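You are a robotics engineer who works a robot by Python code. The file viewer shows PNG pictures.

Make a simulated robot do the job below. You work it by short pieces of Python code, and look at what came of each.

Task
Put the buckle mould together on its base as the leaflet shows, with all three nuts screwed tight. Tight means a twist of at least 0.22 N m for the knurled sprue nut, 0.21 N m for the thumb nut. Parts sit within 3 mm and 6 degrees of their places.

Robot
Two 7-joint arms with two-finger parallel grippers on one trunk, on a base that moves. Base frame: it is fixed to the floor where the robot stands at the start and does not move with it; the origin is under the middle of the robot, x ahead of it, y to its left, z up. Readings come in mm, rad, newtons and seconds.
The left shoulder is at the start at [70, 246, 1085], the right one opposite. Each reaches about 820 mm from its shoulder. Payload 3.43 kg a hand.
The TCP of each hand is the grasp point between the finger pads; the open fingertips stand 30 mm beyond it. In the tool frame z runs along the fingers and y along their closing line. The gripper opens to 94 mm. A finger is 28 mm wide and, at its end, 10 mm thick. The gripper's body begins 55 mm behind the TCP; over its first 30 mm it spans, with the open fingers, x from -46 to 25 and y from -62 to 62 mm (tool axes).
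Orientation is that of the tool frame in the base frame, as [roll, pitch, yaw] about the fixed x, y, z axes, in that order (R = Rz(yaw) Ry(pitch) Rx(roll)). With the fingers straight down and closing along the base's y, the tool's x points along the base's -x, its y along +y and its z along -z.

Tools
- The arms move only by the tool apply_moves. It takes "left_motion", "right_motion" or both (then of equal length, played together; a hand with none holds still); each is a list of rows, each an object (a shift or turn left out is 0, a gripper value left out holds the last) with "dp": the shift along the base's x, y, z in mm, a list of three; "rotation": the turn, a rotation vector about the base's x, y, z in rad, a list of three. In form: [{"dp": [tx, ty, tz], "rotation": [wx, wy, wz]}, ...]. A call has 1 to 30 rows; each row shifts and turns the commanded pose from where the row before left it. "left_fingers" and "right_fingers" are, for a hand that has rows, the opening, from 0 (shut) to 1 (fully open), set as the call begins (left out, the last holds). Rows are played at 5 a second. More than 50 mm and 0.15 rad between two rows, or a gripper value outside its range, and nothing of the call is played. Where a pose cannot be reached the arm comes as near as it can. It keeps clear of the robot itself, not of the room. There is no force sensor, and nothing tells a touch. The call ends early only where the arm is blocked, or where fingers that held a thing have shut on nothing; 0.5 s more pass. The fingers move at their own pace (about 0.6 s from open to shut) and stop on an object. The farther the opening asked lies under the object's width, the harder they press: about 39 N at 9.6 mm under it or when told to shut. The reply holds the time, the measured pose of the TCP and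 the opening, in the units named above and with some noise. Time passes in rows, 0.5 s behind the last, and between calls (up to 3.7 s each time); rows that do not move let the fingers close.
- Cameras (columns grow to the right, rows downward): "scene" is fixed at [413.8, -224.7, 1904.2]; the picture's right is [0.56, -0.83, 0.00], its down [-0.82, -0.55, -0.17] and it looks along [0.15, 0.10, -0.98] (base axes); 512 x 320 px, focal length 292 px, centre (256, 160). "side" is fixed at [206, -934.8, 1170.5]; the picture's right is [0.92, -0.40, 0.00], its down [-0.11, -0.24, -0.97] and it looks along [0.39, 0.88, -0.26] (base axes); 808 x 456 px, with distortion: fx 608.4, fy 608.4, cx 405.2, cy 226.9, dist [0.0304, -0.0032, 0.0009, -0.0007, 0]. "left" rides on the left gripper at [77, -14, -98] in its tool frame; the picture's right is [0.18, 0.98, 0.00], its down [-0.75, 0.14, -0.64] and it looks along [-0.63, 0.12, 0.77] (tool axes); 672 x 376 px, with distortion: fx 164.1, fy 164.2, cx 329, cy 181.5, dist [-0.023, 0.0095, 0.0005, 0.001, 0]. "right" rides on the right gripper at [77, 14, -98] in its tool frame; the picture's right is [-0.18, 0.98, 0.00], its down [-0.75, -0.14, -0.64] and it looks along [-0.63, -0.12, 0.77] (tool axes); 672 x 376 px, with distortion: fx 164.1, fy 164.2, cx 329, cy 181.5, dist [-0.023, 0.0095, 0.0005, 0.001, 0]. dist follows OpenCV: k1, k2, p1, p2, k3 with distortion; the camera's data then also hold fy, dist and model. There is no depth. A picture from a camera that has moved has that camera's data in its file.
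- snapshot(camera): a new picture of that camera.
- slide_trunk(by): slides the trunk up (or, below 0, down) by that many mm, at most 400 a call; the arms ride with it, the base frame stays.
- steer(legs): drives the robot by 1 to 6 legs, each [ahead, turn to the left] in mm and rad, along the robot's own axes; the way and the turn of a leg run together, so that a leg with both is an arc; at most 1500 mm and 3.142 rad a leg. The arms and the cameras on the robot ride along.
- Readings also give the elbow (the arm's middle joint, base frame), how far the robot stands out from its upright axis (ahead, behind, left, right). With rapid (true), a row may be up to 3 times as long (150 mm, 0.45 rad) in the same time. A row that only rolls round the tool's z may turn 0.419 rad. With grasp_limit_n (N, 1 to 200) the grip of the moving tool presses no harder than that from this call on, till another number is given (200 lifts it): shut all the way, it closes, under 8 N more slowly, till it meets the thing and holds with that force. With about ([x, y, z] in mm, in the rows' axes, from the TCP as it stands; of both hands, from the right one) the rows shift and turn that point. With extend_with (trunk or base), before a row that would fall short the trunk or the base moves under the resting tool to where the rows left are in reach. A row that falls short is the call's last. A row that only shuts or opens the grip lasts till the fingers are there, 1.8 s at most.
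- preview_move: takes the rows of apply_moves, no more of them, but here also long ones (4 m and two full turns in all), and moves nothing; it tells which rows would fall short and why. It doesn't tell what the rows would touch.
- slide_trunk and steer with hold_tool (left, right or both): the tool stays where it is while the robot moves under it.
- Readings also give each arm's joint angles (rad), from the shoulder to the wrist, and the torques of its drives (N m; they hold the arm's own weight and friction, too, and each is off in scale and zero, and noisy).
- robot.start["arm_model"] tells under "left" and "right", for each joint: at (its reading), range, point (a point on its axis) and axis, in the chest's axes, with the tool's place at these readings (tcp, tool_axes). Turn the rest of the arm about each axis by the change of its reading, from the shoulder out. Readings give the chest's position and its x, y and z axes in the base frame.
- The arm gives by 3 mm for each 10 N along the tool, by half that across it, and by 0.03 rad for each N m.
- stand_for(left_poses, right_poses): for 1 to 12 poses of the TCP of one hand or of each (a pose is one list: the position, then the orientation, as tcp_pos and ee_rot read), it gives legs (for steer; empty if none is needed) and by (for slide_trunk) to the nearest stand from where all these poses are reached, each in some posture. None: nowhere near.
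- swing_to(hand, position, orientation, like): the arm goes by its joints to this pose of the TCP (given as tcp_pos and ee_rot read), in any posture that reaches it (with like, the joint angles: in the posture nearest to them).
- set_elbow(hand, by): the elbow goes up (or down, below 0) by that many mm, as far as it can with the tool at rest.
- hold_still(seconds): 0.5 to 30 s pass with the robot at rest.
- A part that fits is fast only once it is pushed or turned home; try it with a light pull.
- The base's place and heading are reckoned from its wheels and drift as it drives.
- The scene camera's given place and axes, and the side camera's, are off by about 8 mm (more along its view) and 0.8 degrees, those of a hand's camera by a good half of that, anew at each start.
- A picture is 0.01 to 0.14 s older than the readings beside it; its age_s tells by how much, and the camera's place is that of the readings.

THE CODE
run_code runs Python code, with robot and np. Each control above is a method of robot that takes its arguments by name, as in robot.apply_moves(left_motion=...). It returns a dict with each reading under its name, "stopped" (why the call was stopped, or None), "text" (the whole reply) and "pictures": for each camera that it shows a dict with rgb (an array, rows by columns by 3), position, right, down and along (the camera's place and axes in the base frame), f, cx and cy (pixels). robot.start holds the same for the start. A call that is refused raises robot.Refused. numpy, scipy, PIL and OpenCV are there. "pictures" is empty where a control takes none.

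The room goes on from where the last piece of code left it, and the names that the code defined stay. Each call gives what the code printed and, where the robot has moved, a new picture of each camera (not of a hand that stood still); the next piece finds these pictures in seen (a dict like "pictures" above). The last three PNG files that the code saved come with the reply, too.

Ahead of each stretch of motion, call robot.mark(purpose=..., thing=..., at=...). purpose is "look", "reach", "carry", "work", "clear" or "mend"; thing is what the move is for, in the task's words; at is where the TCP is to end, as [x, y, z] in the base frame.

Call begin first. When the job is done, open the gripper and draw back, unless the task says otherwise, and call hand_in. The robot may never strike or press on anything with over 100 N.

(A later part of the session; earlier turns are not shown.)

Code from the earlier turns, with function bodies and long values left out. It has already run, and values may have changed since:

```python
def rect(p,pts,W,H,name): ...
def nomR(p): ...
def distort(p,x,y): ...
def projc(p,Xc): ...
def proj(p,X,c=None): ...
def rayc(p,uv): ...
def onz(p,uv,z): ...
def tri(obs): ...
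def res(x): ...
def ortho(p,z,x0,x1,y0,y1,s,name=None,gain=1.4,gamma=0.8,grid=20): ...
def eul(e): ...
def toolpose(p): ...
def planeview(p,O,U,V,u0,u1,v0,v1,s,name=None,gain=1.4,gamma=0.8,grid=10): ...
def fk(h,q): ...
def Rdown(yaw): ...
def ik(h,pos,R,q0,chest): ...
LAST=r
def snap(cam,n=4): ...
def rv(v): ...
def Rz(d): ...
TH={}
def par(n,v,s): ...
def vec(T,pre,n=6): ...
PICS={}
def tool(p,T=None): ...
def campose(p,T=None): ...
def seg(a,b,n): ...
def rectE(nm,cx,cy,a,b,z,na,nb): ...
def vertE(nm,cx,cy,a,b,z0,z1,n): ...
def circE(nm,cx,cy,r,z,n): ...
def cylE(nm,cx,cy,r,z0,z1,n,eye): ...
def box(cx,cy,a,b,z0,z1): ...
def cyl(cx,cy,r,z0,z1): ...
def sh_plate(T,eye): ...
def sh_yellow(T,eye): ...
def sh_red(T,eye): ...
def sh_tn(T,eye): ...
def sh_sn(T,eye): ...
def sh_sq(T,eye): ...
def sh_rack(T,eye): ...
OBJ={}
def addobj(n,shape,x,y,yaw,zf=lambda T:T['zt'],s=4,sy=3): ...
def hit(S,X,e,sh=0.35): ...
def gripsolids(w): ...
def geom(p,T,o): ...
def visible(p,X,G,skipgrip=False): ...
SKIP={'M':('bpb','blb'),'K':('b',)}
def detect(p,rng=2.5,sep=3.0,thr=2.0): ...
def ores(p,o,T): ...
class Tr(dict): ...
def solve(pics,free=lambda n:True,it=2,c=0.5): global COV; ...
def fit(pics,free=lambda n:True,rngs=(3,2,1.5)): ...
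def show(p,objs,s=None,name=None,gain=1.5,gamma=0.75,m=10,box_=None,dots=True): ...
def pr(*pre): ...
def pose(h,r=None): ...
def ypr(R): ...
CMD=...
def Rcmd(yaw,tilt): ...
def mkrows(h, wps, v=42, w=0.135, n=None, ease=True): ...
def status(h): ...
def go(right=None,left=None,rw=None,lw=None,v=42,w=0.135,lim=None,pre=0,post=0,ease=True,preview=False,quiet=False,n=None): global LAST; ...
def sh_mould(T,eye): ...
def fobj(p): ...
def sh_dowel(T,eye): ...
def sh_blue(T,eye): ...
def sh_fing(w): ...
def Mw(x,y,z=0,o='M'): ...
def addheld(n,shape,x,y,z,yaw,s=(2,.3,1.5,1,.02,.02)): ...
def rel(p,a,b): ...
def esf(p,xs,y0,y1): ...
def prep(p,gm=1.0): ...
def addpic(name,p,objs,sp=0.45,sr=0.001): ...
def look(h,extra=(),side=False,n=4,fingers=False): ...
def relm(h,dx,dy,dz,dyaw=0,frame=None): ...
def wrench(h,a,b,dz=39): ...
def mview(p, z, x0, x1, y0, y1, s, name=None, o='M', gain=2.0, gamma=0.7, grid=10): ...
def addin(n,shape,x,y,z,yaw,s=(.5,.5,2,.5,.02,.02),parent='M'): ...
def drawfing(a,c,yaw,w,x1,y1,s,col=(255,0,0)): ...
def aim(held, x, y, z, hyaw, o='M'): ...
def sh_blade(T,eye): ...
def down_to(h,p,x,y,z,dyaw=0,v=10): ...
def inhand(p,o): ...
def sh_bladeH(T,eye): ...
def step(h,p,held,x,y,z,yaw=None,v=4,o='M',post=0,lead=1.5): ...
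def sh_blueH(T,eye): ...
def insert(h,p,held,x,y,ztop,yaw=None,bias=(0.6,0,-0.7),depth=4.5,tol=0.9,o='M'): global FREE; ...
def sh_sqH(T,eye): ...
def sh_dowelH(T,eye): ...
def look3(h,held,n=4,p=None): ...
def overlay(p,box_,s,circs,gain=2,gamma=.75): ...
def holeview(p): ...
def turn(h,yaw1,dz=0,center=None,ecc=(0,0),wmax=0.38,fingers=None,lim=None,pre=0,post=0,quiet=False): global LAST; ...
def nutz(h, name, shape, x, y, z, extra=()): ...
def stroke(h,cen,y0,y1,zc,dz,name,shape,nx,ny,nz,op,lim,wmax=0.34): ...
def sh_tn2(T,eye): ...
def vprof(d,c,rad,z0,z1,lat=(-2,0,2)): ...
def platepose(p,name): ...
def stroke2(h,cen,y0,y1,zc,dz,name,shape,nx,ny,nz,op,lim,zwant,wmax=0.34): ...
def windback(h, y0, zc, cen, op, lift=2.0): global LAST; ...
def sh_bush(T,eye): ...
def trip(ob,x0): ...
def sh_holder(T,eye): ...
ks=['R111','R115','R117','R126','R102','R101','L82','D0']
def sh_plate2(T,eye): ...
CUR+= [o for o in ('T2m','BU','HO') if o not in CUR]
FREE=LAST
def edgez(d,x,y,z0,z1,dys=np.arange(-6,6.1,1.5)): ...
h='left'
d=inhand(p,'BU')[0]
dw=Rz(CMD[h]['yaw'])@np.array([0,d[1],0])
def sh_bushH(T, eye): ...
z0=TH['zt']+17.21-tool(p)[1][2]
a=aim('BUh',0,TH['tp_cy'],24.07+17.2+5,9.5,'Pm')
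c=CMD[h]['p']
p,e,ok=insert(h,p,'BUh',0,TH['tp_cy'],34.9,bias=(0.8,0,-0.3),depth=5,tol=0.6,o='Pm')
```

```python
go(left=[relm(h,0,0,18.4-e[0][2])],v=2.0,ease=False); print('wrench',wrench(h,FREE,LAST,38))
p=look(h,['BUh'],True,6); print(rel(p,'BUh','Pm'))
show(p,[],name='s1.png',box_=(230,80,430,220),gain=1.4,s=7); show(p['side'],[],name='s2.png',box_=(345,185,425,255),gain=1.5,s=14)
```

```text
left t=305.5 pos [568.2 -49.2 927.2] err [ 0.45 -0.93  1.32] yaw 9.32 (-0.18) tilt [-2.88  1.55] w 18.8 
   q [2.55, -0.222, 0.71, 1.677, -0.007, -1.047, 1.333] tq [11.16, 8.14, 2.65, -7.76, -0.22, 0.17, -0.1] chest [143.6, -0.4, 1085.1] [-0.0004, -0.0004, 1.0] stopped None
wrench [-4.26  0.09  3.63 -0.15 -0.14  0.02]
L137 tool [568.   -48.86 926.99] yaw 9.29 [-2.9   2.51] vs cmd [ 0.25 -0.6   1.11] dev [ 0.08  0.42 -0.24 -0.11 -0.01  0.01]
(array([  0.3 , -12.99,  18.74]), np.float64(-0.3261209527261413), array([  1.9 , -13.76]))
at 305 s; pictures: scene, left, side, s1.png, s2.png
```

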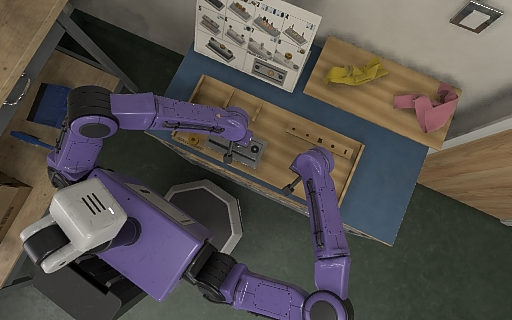

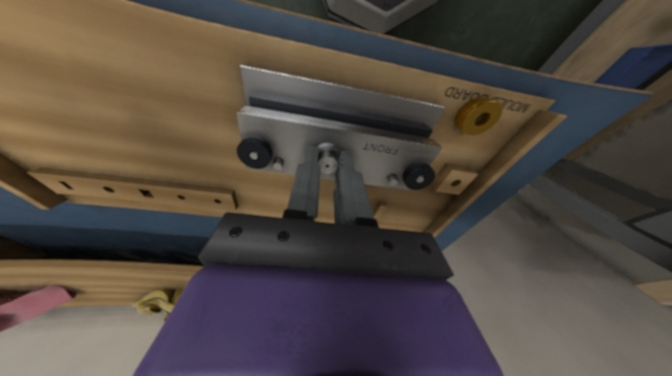

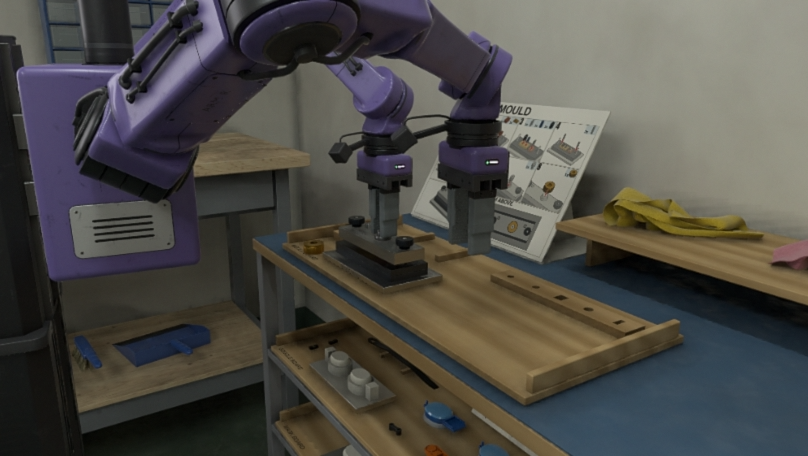

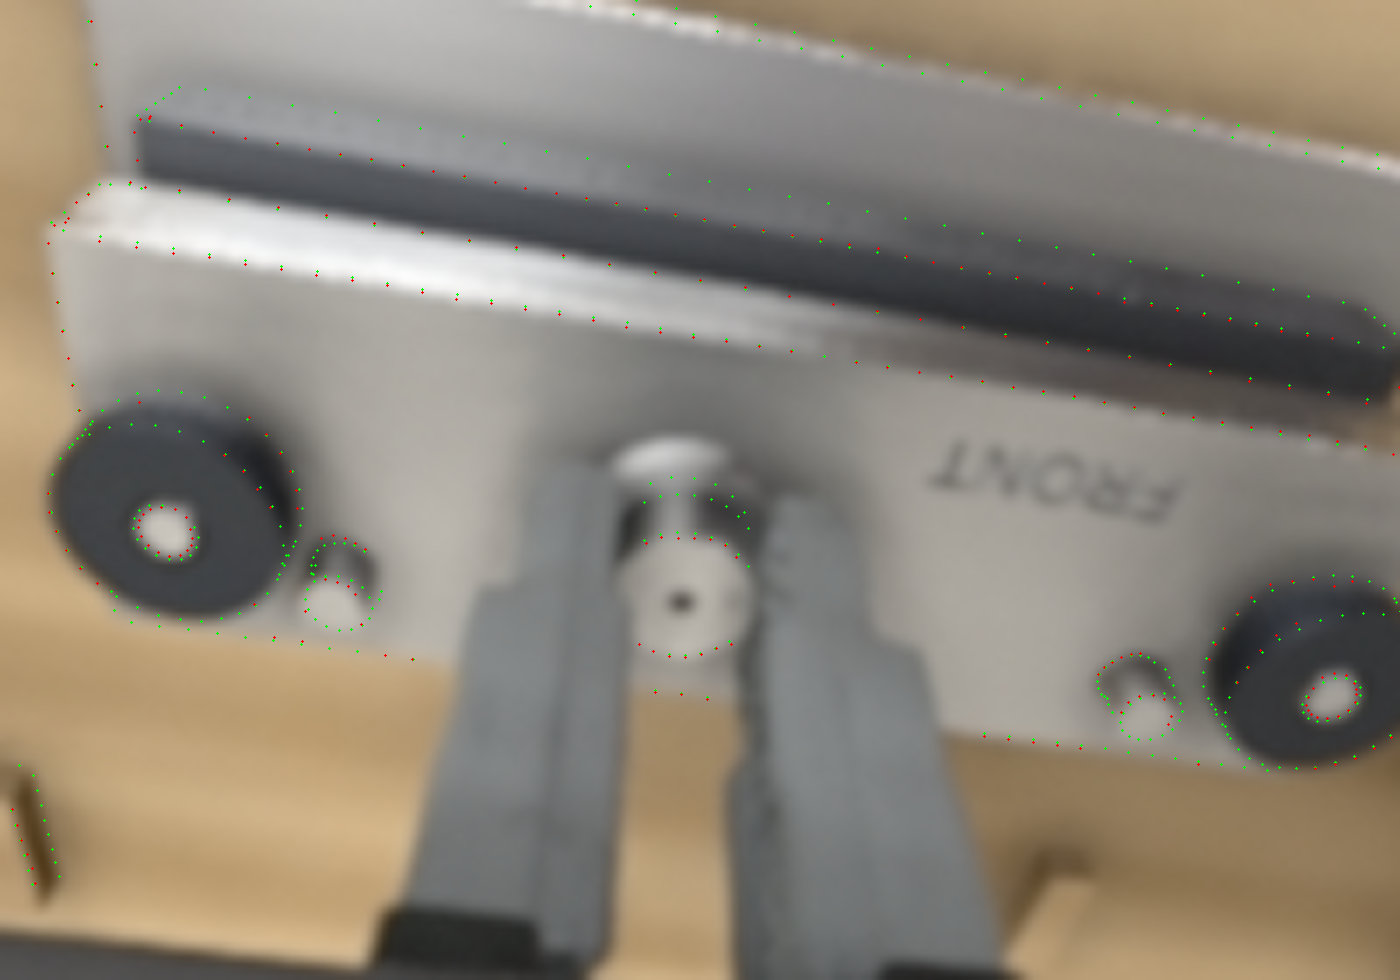

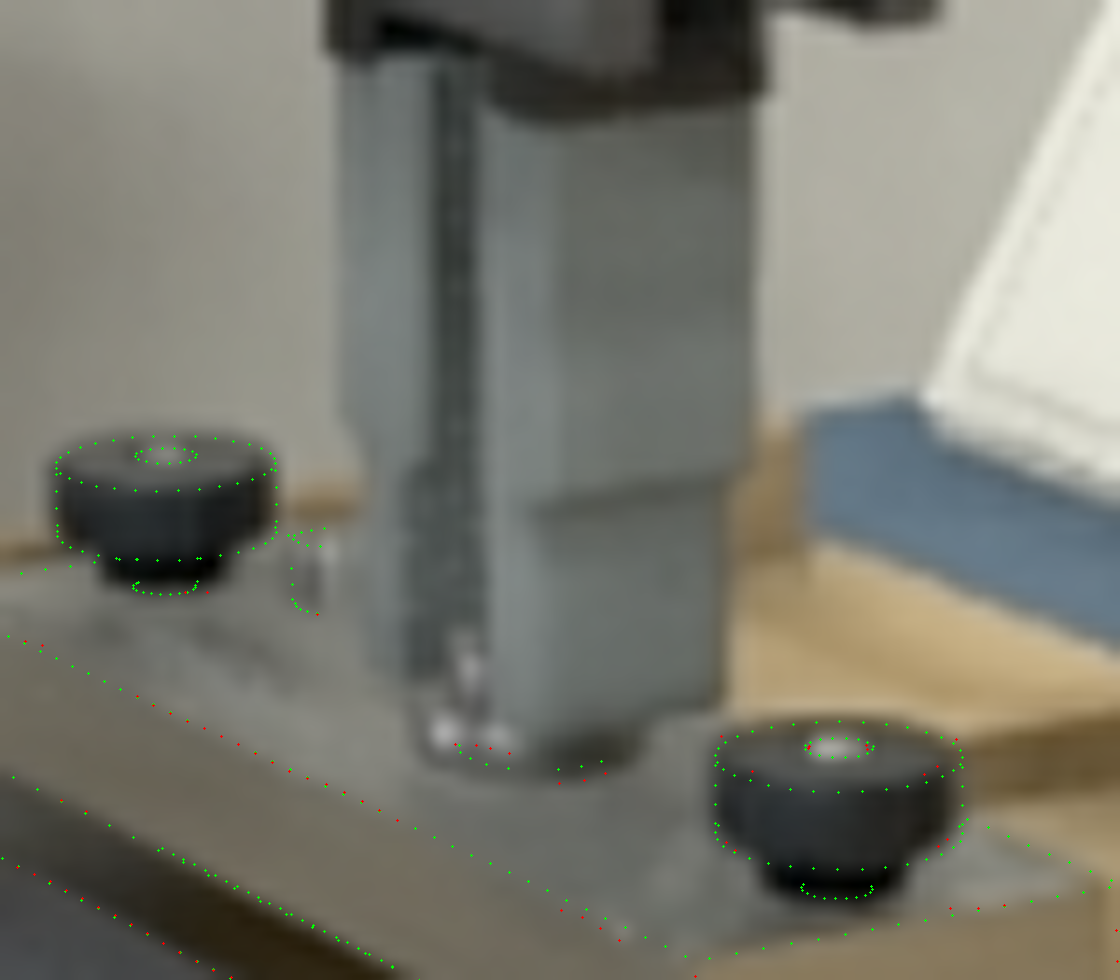

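```python
robot.mark(purpose='reach', thing='knurled sprue nut', at=[489.6,101.6,867.5])
c=CMD[h]['p']
go(left=[(c[0],c[1],950,10),(545,10,960,40),(492,97,938,88),(489.2,101.6,897,92)],lw=50,pre=2)
addin('BUm',sh_bushH,0,TH['tp_cy'],17.9,0,s=(.5,.5,2,.01,.01,.01),parent='Pm'); SKIP['BUm']=('n','e','b'); CUR.append('BUm')
p=look(h,[],True,6); pR=look('right',[],False,6)
fit([p,p['side'],pR],lambda n:n.startswith(('BUm.','SN.x','SN.y','p_'+p['name']+'_')),(2,1.5)); pr('BUm.','SN.'); print(inhand(p,'SN'))
show(p,[],name='s1.png',box_=(130,0,530,220),gain=1.4,s=3.5); show(p['side'],[],name='s2.png',box_=(345,205,425,265),gain=1.5,s=14); show(pR,[],name='s3.png',box_=(540,0,672,110),gain=1.6,s=8)
print(LAST['text'])
```

```text
left t=309.3 pos [488.8 101.2 895.2] err [-0.4 -0.4 -1.8] yaw 91.82 (-0.18) tilt [-0.98 -0.62] w 50.0 
   q [2.859, -0.086, 0.482, 2.3, 0.056, -0.641, 2.342] tq [7.93, 4.83, 2.54, -5.88, 0.28, 0.1, -0.11] chest [143.9, -0.1, 1085.6] [-0.0001, 0.0, 1.0] stopped None
L138 tool [489.65 101.27 895.24] yaw 91.82 [-0.35 -0.85] vs cmd [ 0.45 -0.33 -1.76] dev [ 0.8   0.2  -0.88  0.48 -0.19 -0.2 ]
R139 tool [ 590.16 -289.01  969.1 ] yaw -0.58 [-0.08  0.33] vs cmd [ 0.16  0.99 -5.9 ] dev [ 0.74 -0.83  0.1   0.03 -0.22  0.35]
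SN.x=489.84; SN.y=101.20; SN.a=-0.00; BUm.x=0.21; BUm.y=-13.10; BUm.z=18.16; BUm.a=-0.00; BUm.r=2.86; BUm.p=0.40
(array([ -0.03,  -0.07, -63.89]), np.float64(-91.83003807676073), array([ 0., -0.]))
time_s: 309.3
left_tcp_pos: [488.8, 101.2, 895.2]
left_ee_rot: [-3.141, -0.001, -1.539]
left_width: 50.0
left_joint angles: [2.859, -0.086, 0.482, 2.3, 0.056, -0.641, 2.342]
left_joint torques: [7.93, 4.83, 2.54, -5.88, 0.28, 0.1, -0.11]
left_elbow: [319.3, 207.4, 1353.3]
right_tcp_pos: [589.1, -288.3, 969.4]
right_ee_rot: [3.142, 0.0, 3.131]
right_width: 41.7
right_joint angles: [2.63, 0.991, 0.562, 2.016, -0.649, -1.599, 1.183]
right_joint torques: [7.93, -6.08, 10.84, -3.34, 0.08, 0.04, 0.02]
right_elbow: [323.5, -479.2, 1223.2]
left joints allow a turn about the tool's z of: [6.283, -1.047]
trunk travel left (down, up): [-665.0, 175.0]
robot x, y, heading: [144.2, 1.0, 0.002]
stands out: [503.0, 272.0, 309.0, 560.0]
chest position: [143.9, -0.1, 1085.6]
chest axes: [[1.0, 0.0022, 0.0001], [-0.0022, 1.0, 0.0], [-0.0001, 0.0, 1.0]]
at 309 s; pictures: scene, left, side, s1.png, s2.png, s3.png
```

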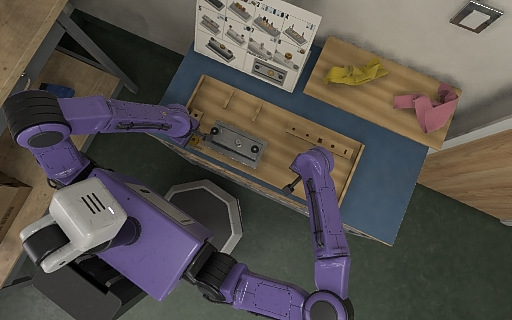

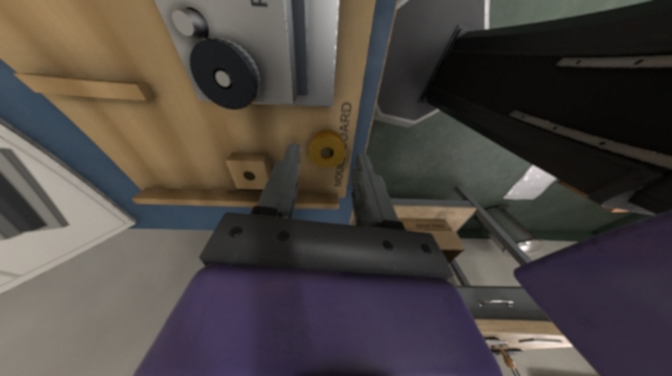

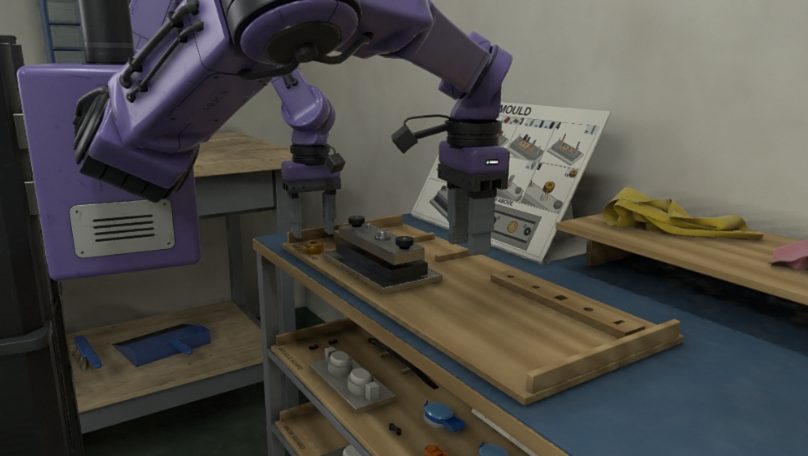

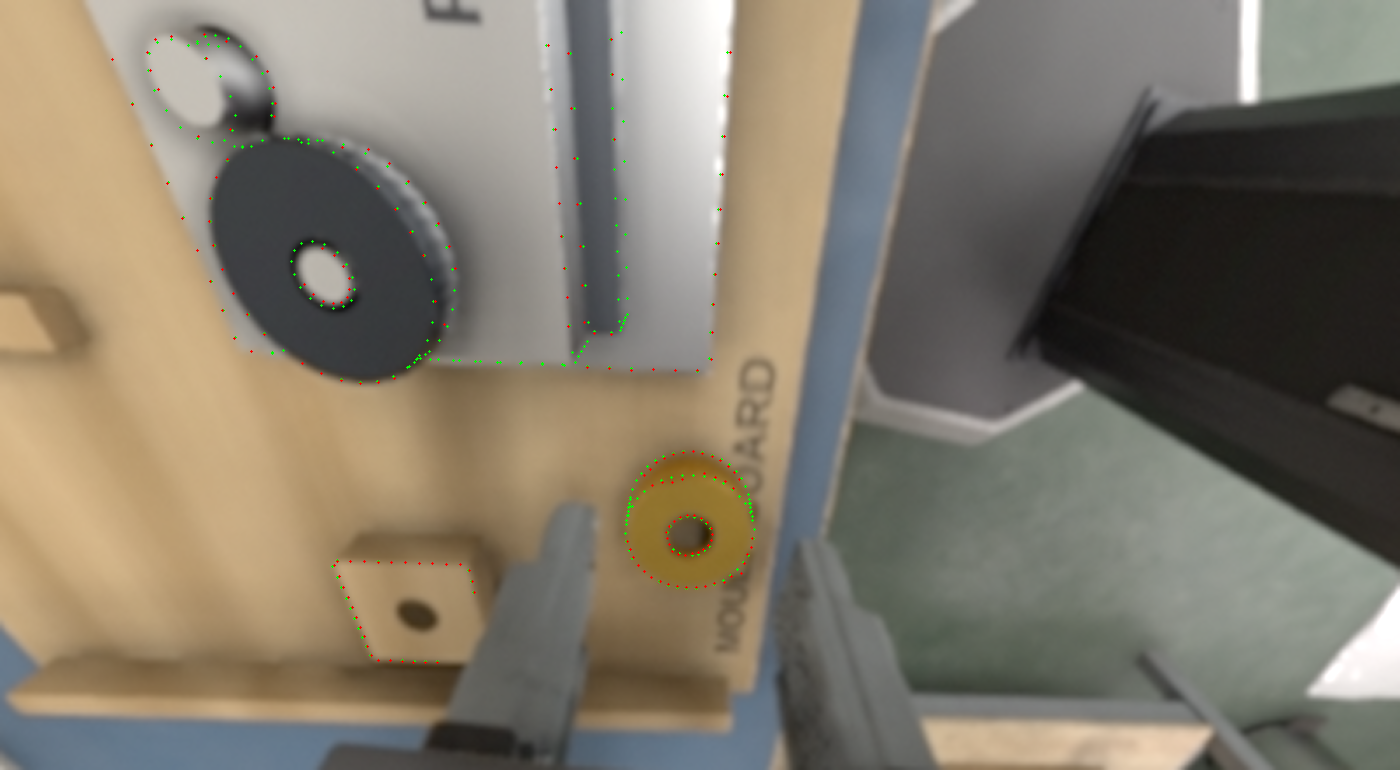

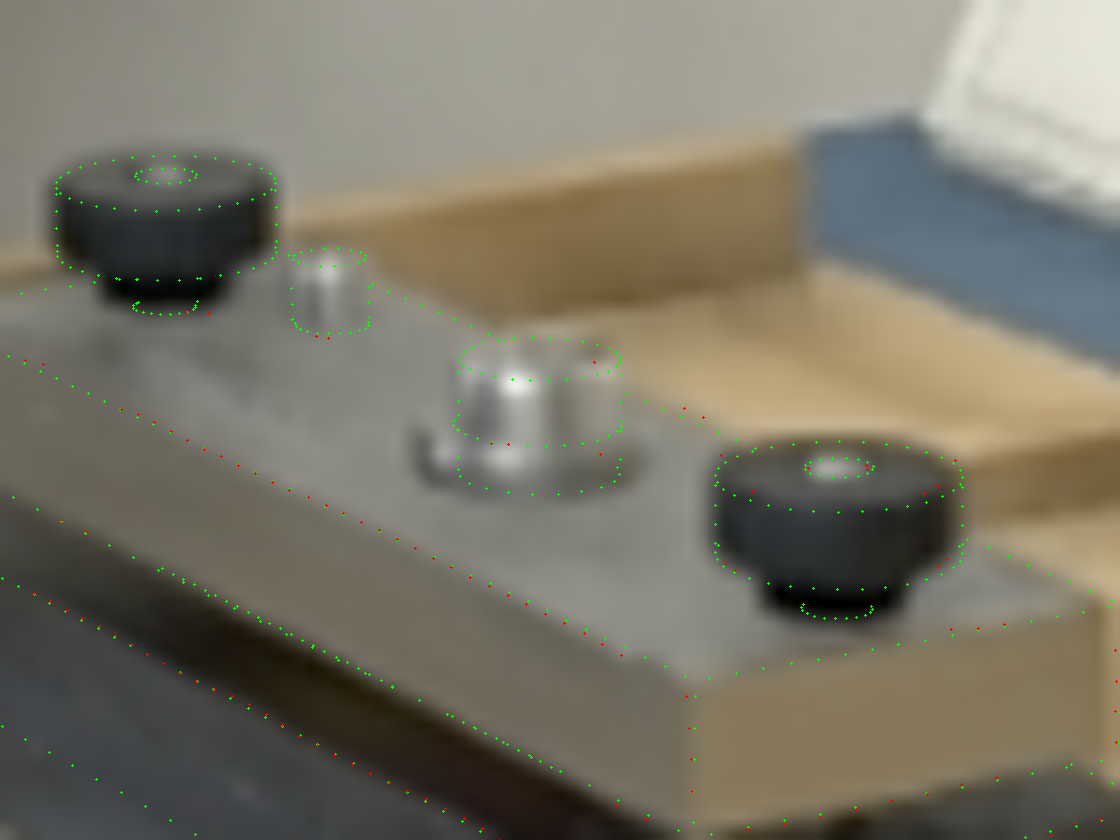

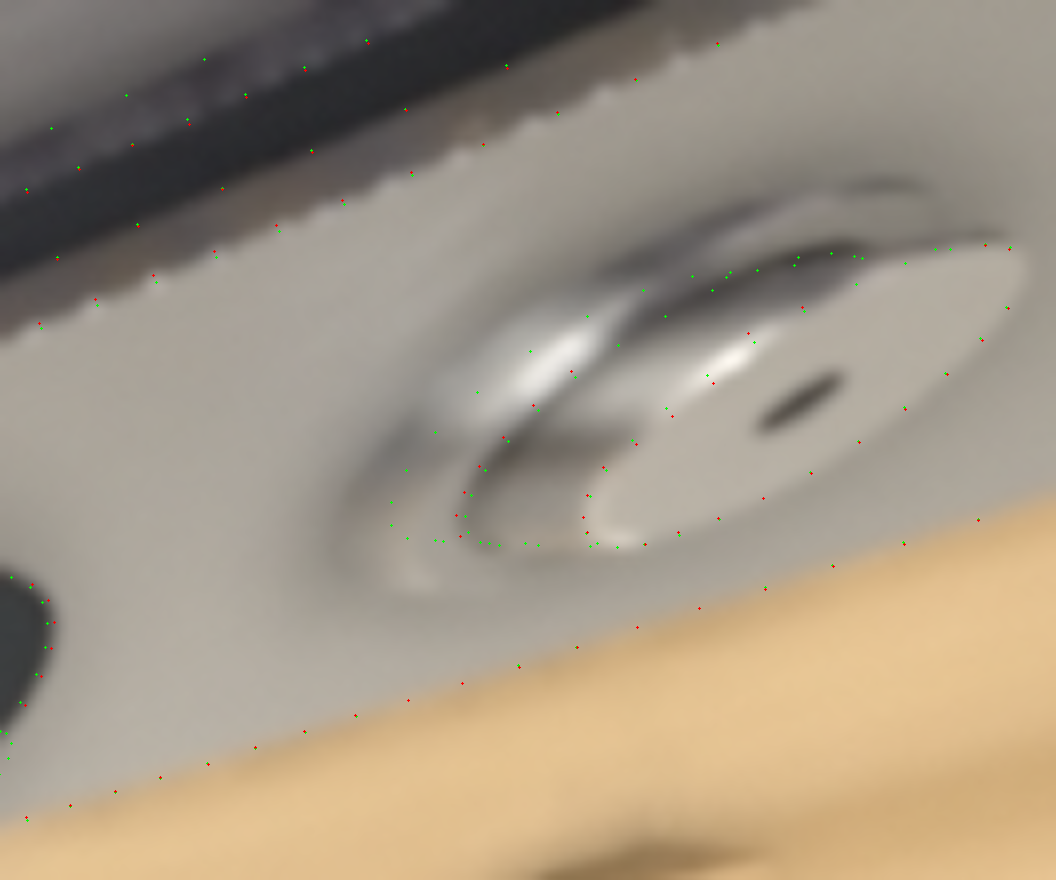

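```python
down_to(h,p,TH['SN.x'],TH['SN.y'],867.3,v=10)
p=look(h,[],False,3); d=inhand(p,'SN')[0]; print(d)
dw=Rz(CMD[h]['yaw'])@np.array([d[0],d[1],0])
go(left=[tuple(CMD[h]['p']+dw)] if np.abs(d[:2]).max()>0.5 else [],lw=0,lim=22,n=1,post=3)
assert 34<LAST['left_width']<39
addheld('SNh',sh_sn,0,0,d[2],0,s=(1.5,.3,.4,.01,.004,.004)); CUR.remove('SN')
p=look(h,['SNh'],True,4); fit([p,p['side']],lambda n:n.startswith(('SNh.','p_'+p['name']+'_')),(2,1.5)); pr('SNh.')
hy=92; a=aim('SNh',0,TH['tp_cy'],17.9+13.83+3,hy,'Pm'); print(a)
W=[(489.5,101,905,92),(500,85,952,92),(a[0]-6,a[1]+20,957,hy),(a[0],a[1]+.3,a[2],hy)]
rows,Q=mkrows(h,W,36)
print(robot.preview_move(left_motion=rows+[dict(dp=[0,0,-10])]+[dict(rotation=[0,0,-np.radians(20)])]*17)['text'],len(rows))
robot.mark(purpose='carry', thing='knurled sprue nut', at=[float(a[0]),float(a[1]),float(a[2]-12)])
go(left=W,v=36)
p=look(h,['SNh'],True,6); fit([p,p['side']],lambda n:n.startswith(('SNh.','p_'+p['name']+'_')),(2,1.5)); pr('SNh.'); print(rel(p,'SNh','Pm'))
show(p,[],name='s1.png',box_=(230,40,430,200),gain=1.4,s=6); show(p['side'],[],name='s2.png',box_=(345,185,425,255),gain=1.5,s=14)
```

```text
left t=310.5 pos [489.7 100.3 869.5] err [ 0.36 -1.25  0.31] yaw 91.82 (-0.18) tilt [0.95 1.62] w 50.0 
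   q [2.782, -0.134, 0.468, 2.293, 0.035, -0.545, 2.314] tq [7.8, 4.82, 2.23, -5.34, 0.24, 0.15, -0.12] chest [144.2, -0.2, 1085.6] [0.0003, -0.0001, 1.0] stopped None
L140 tool [489.96 100.8  868.14] yaw 91.86 [0.05 0.57] vs cmd [ 0.62 -0.74 -1.04] dev [ 0.37 -0.1  -0.69  0.45 -0.52 -0.12]
[  0.4    0.08 -36.92]
left t=312.4 pos [489.9 100.  869.9] err [ 0.56 -1.55  0.71] yaw 91.82 (-0.18) tilt [0.95 1.62] w 36.1 
   q [2.782, -0.134, 0.468, 2.292, 0.037, -0.548, 2.314] tq [8.4, 5.44, 2.5, -5.43, 0.27, 0.11, -0.08] chest [144.1, -0.1, 1085.6] [0.0002, -0.0001, 1.0] stopped None
L141 tool [490.36 100.47 868.46] yaw 91.82 [0.66 0.68] vs cmd [ 1.02 -1.07 -0.72] dev [ 0.57 -0.1  -0.79  0.86 -0.48 -0.81]
SNh.x=1.03; SNh.y=0.04; SNh.z=-36.94; SNh.a=-0.00; SNh.r=-0.44; SNh.p=-0.22
[566.95 -50.11 941.99]
every row is in reach 8
left t=314.6 pos [567.5 -49.6 940.2] err [ 0.55  0.21 -1.79] yaw 91.82 (-0.18) tilt [0.95 1.62] w 36.1 
   q [2.618, -0.267, 0.675, 1.667, 0.119, -1.07, 2.702] tq [10.79, 8.43, 3.12, -7.87, 0.29, 0.02, -0.11] chest [144.0, 0.2, 1085.2] [0.0, 0.0002, 1.0] stopped None
L142 tool [569.4  -49.57 940.79] yaw 91.88 [1.02 0.58] vs cmd [ 2.45  0.24 -1.21] dev [ 1.86  0.69  0.38  0.54 -0.67  0.54]
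SNh.x=1.14; SNh.y=-0.15; SNh.z=-37.42; SNh.a=-0.00; SNh.r=0.58; SNh.p=0.95
(array([  2.71, -12.64,  33.  ]), np.float64(82.2772572508994), array([  4.59, -15.72]))
at 315 s; pictures: scene, left, side, s1.png, s2.png
```

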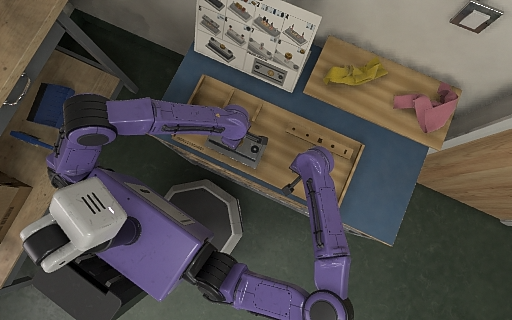

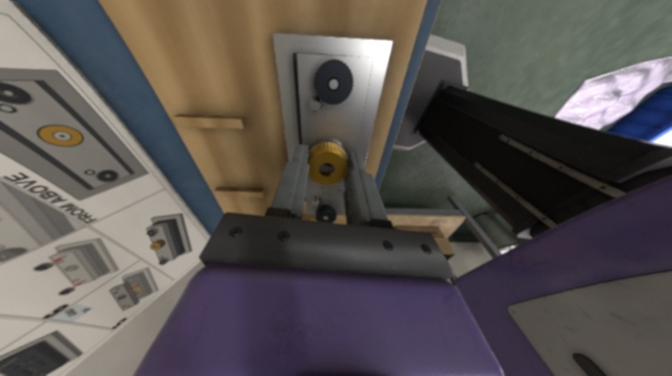

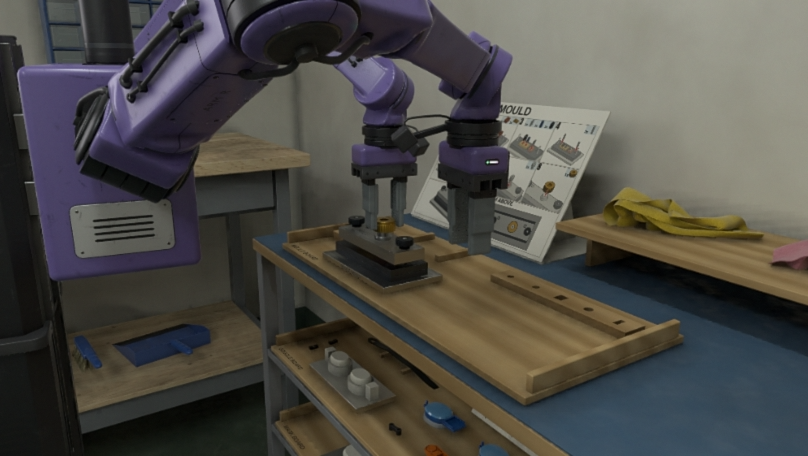

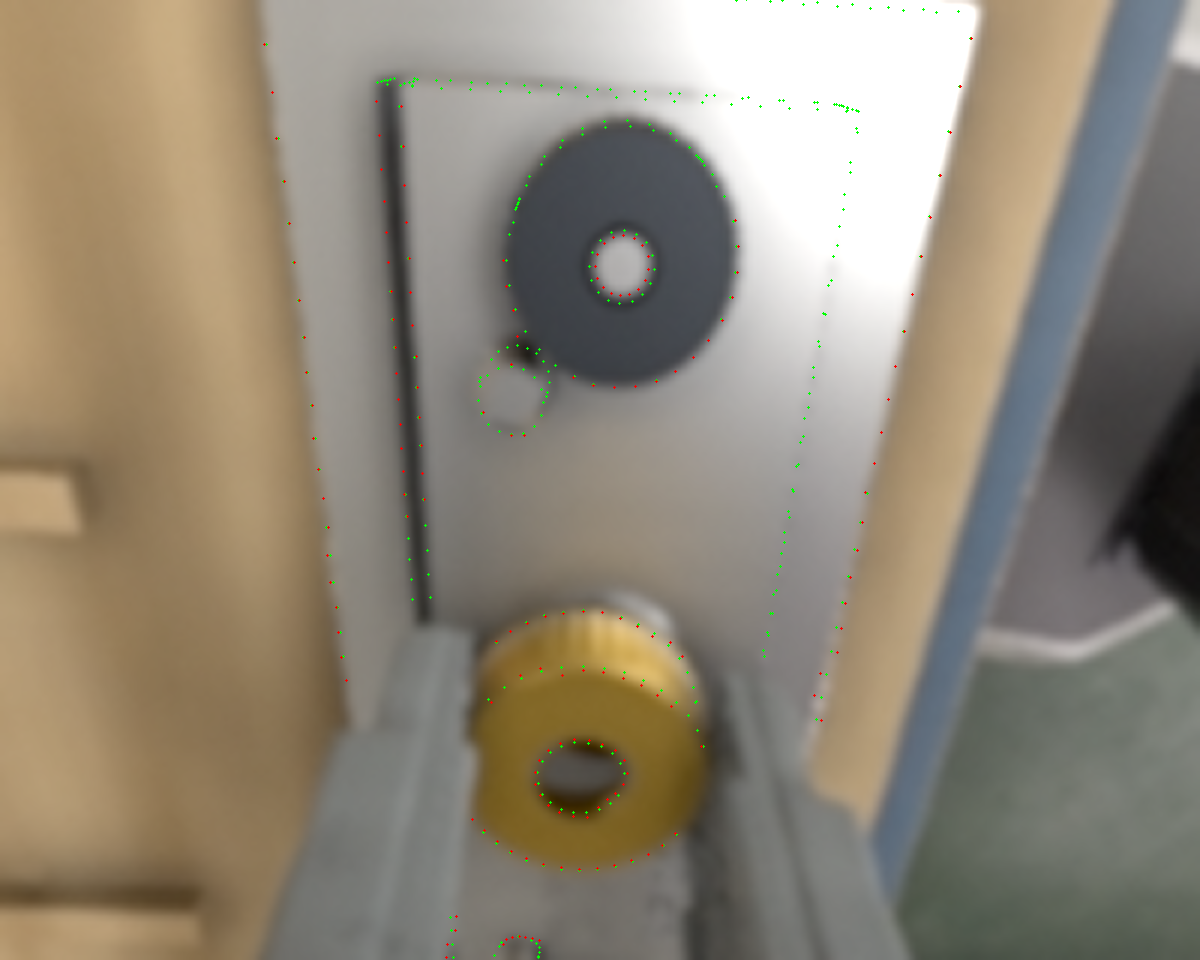

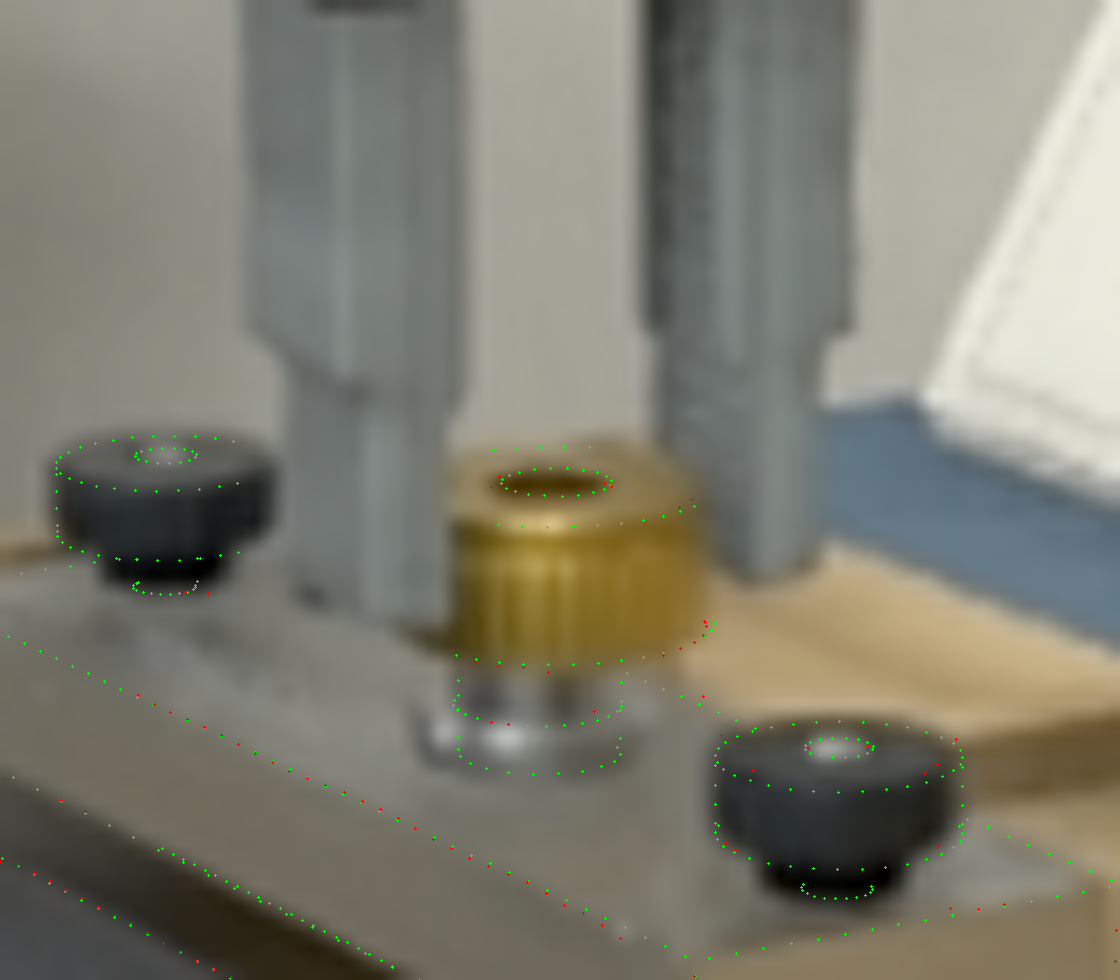

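```python
TH['SNh.z']=-37.2
p,e,ok=insert(h,p,'SNh',0,TH['tp_cy'],24.07,bias=(0.3,0,0.6),depth=3.0,tol=0.6,o='Pm'); print(ok)
d=addpic('D143',snap('side',6),CUR+['SNh']); d['hand']=p; detect(d,1.5)
show(p,[],name='s1.png',box_=(230,40,430,200),gain=1.4,s=6); show(d,[],name='s2.png',box_=(345,185,425,255),gain=1.5,s=14)
```

```text
left t=315.8 pos [566.7 -49.5 932.6] err [ 2.66  1.15 -1.24] yaw 91.99 (-0.01) tilt [ 0.01 -0.41] w 36.1 
   q [2.588, -0.244, 0.702, 1.681, 0.047, -1.052, 2.749] tq [11.4, 8.03, 3.99, -7.07, 0.37, 0.14, -0.11] chest [144.4, -0.3, 1085.0] [0.0004, -0.0003, 1.0] stopped None
L143 tool [566.21 -50.32 932.92] yaw 91.96 [0.89 0.23] vs cmd [ 2.17  0.33 -0.92] dev [ 0.13 -0.52  0.37  0.32  0.    0.22]
(array([ -0.41, -12.91,  25.39]), np.float64(82.34927414121965), array([  4.38, -15.95]))
left t=316.6 pos [564.5 -50.9 931. ] err [ 0.04 -0.24  1.49] yaw 91.99 (-0.01) tilt [ 1.05 -1.56] w 36.1 
   q [2.587, -0.25, 0.7, 1.679, 0.047, -1.049, 2.749] tq [9.05, 6.99, 4.7, -6.39, 0.89, 0.13, -0.11] chest [144.3, 0.2, 1085.1] [0.0003, 0.0002, 1.0] stopped None
wrench [ 0.32  2.05  3.16 -0.17 -0.52  0.  ]
L144 tool [566.51 -50.51 931.52] yaw 91.96 [ 0.51 -2.17] vs cmd [2.05 0.16 2.  ] dev [ 1.25  0.08  0.2   0.26 -0.7   0.43]
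(array([ -0.03, -13.16,  23.99]), np.float64(82.34887587306906), array([  3.6 , -18.25]))
False
at 317 s; pictures: scene, left, side, s1.png, s2.png
```

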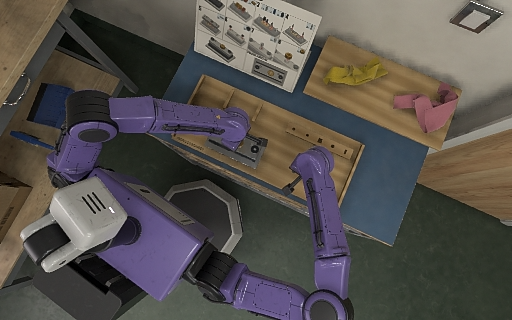

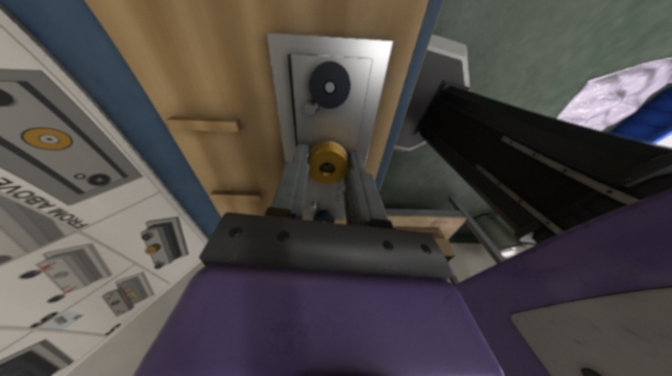

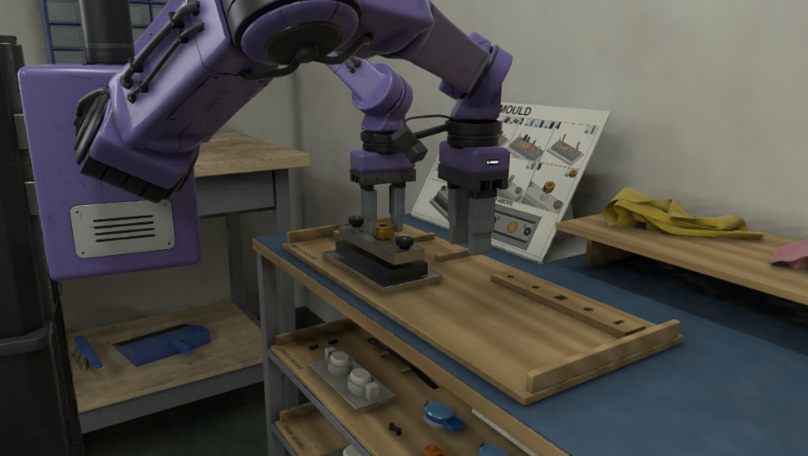

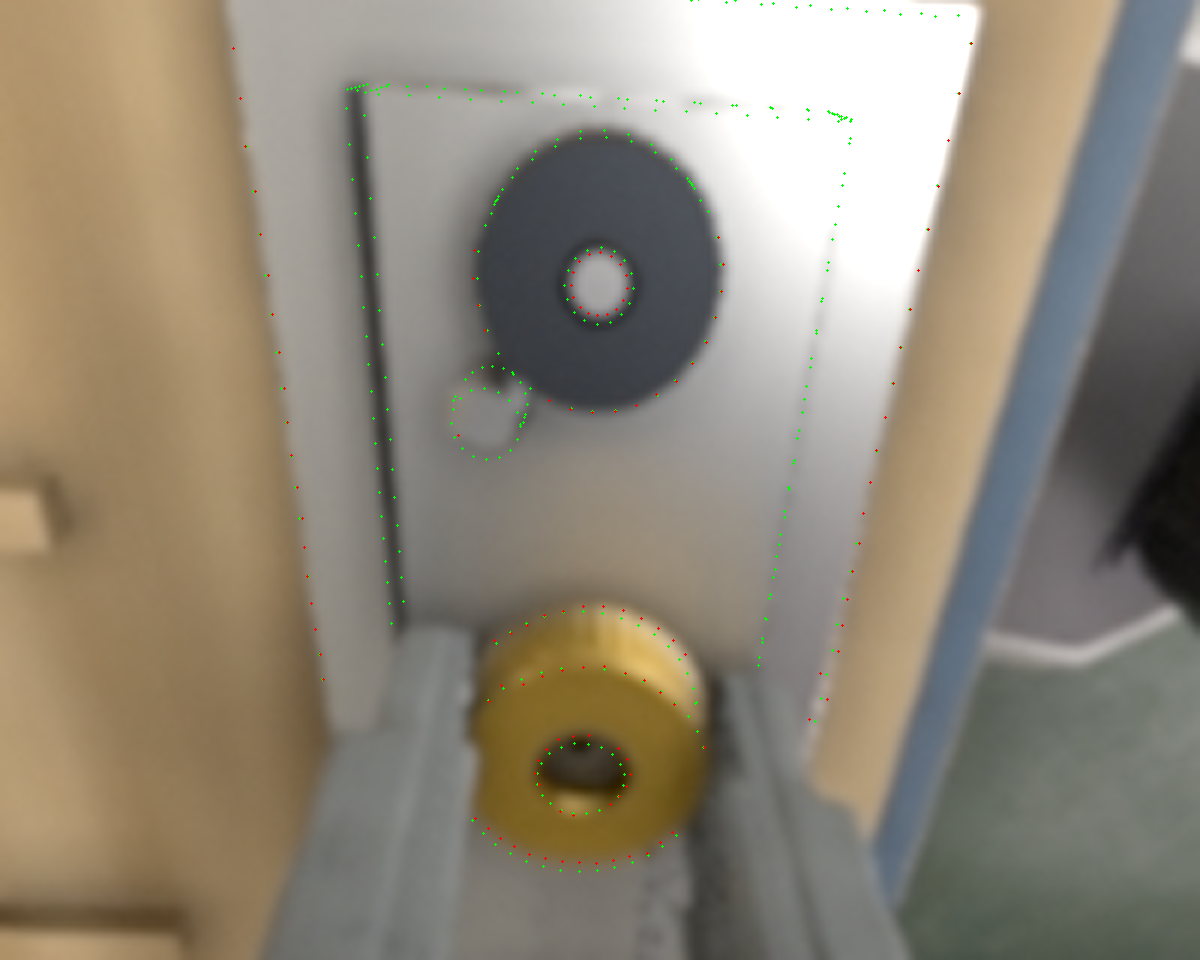

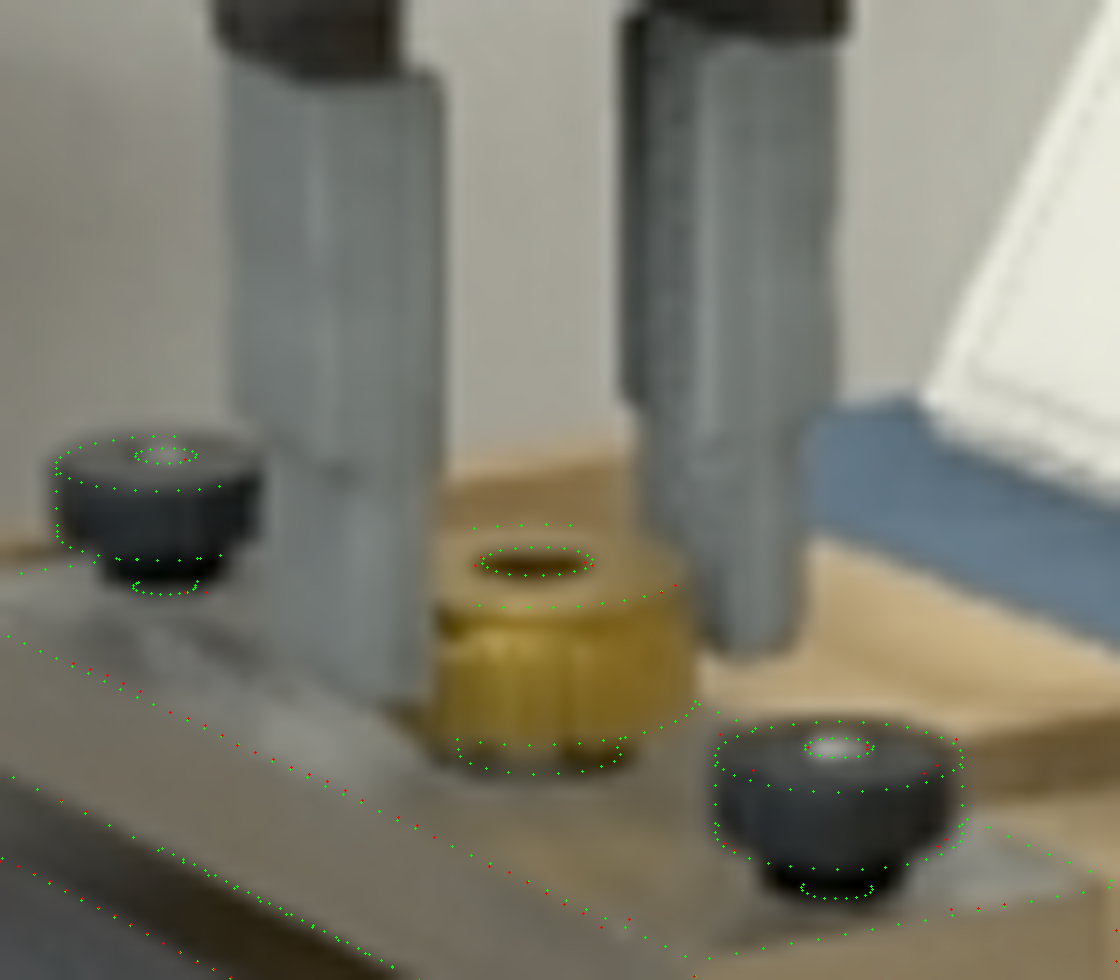

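```python
p['side']=d; fit([p,d],lambda n:n.startswith(('SNh.','p_'+p['name']+'_')),(2,1.5)); pr('SNh.'); print(rel(p,'SNh','Pm'),rel(p,'SNh','M'))
BW=Mw(0,TH['tp_cy'],24,'Pm'); Rm,tm=OBJ['M']['pose'](TH,None); BM=Rm.T@(BW-tm); print(BW,BM)
CENS=BW-[1.0,0,0]
robot.mark(purpose='work', thing='knurled sprue nut', at=[float(BW[0]),float(BW[1]),927])
turn(h,-70,-0.6,CENS,(TH['SNh.x'],0),wmax=0.3)
p,nm=nutz(h,'Sa',sh_sn,BM[0],BM[1],BM[2]-.6)
show(p,[],name='s1.png',box_=(230,40,430,200),gain=1.4,s=6); show(p['side'],[],name='s2.png',box_=(345,185,425,255),gain=1.5,s=14)
```

```text
SNh.x=-0.29; SNh.y=0.15; SNh.z=-37.13; SNh.a=-0.00; SNh.r=-0.46; SNh.p=0.48
(array([ -0.55, -14.54,  24.09]), np.float64(82.35677155442798), array([  3.93, -19.39])) (array([ -1.09, -15.09,  63.2 ]), np.float64(82.4469775679831), array([-0.39, -2.67]))
[566.71 -49.16 894.32] [ -0.55 -13.54  63.1 ]
left t=319.2 pos [566.6 -48.6 930.5] err [0.79 0.84 1.59] yaw -69.99 (0.01) tilt [ 2.17 -3.03] w 36.1 
   q [2.059, 0.143, 1.194, 1.684, -0.672, -1.484, 0.576] tq [11.15, 3.28, 8.49, -4.07, 0.24, 0.16, -0.13] chest [143.1, -0.1, 1086.8] [-0.0001, 0.0003, 1.0] stopped None
L145 tool [566.37 -49.5  930.46] yaw -69.98 [ 0.72 -2.51] vs cmd [ 0.56 -0.06  1.55] dev [ 0.51 -0.51 -0.6  -0.91  0.24  0.85]
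  nut at [np.float64(-0.87), np.float64(-13.56), np.float64(62.05)] in hand [ -0.17   0.04 -37.07]
at 319 s; pictures: scene, left, side, s1.png, s2.png
```

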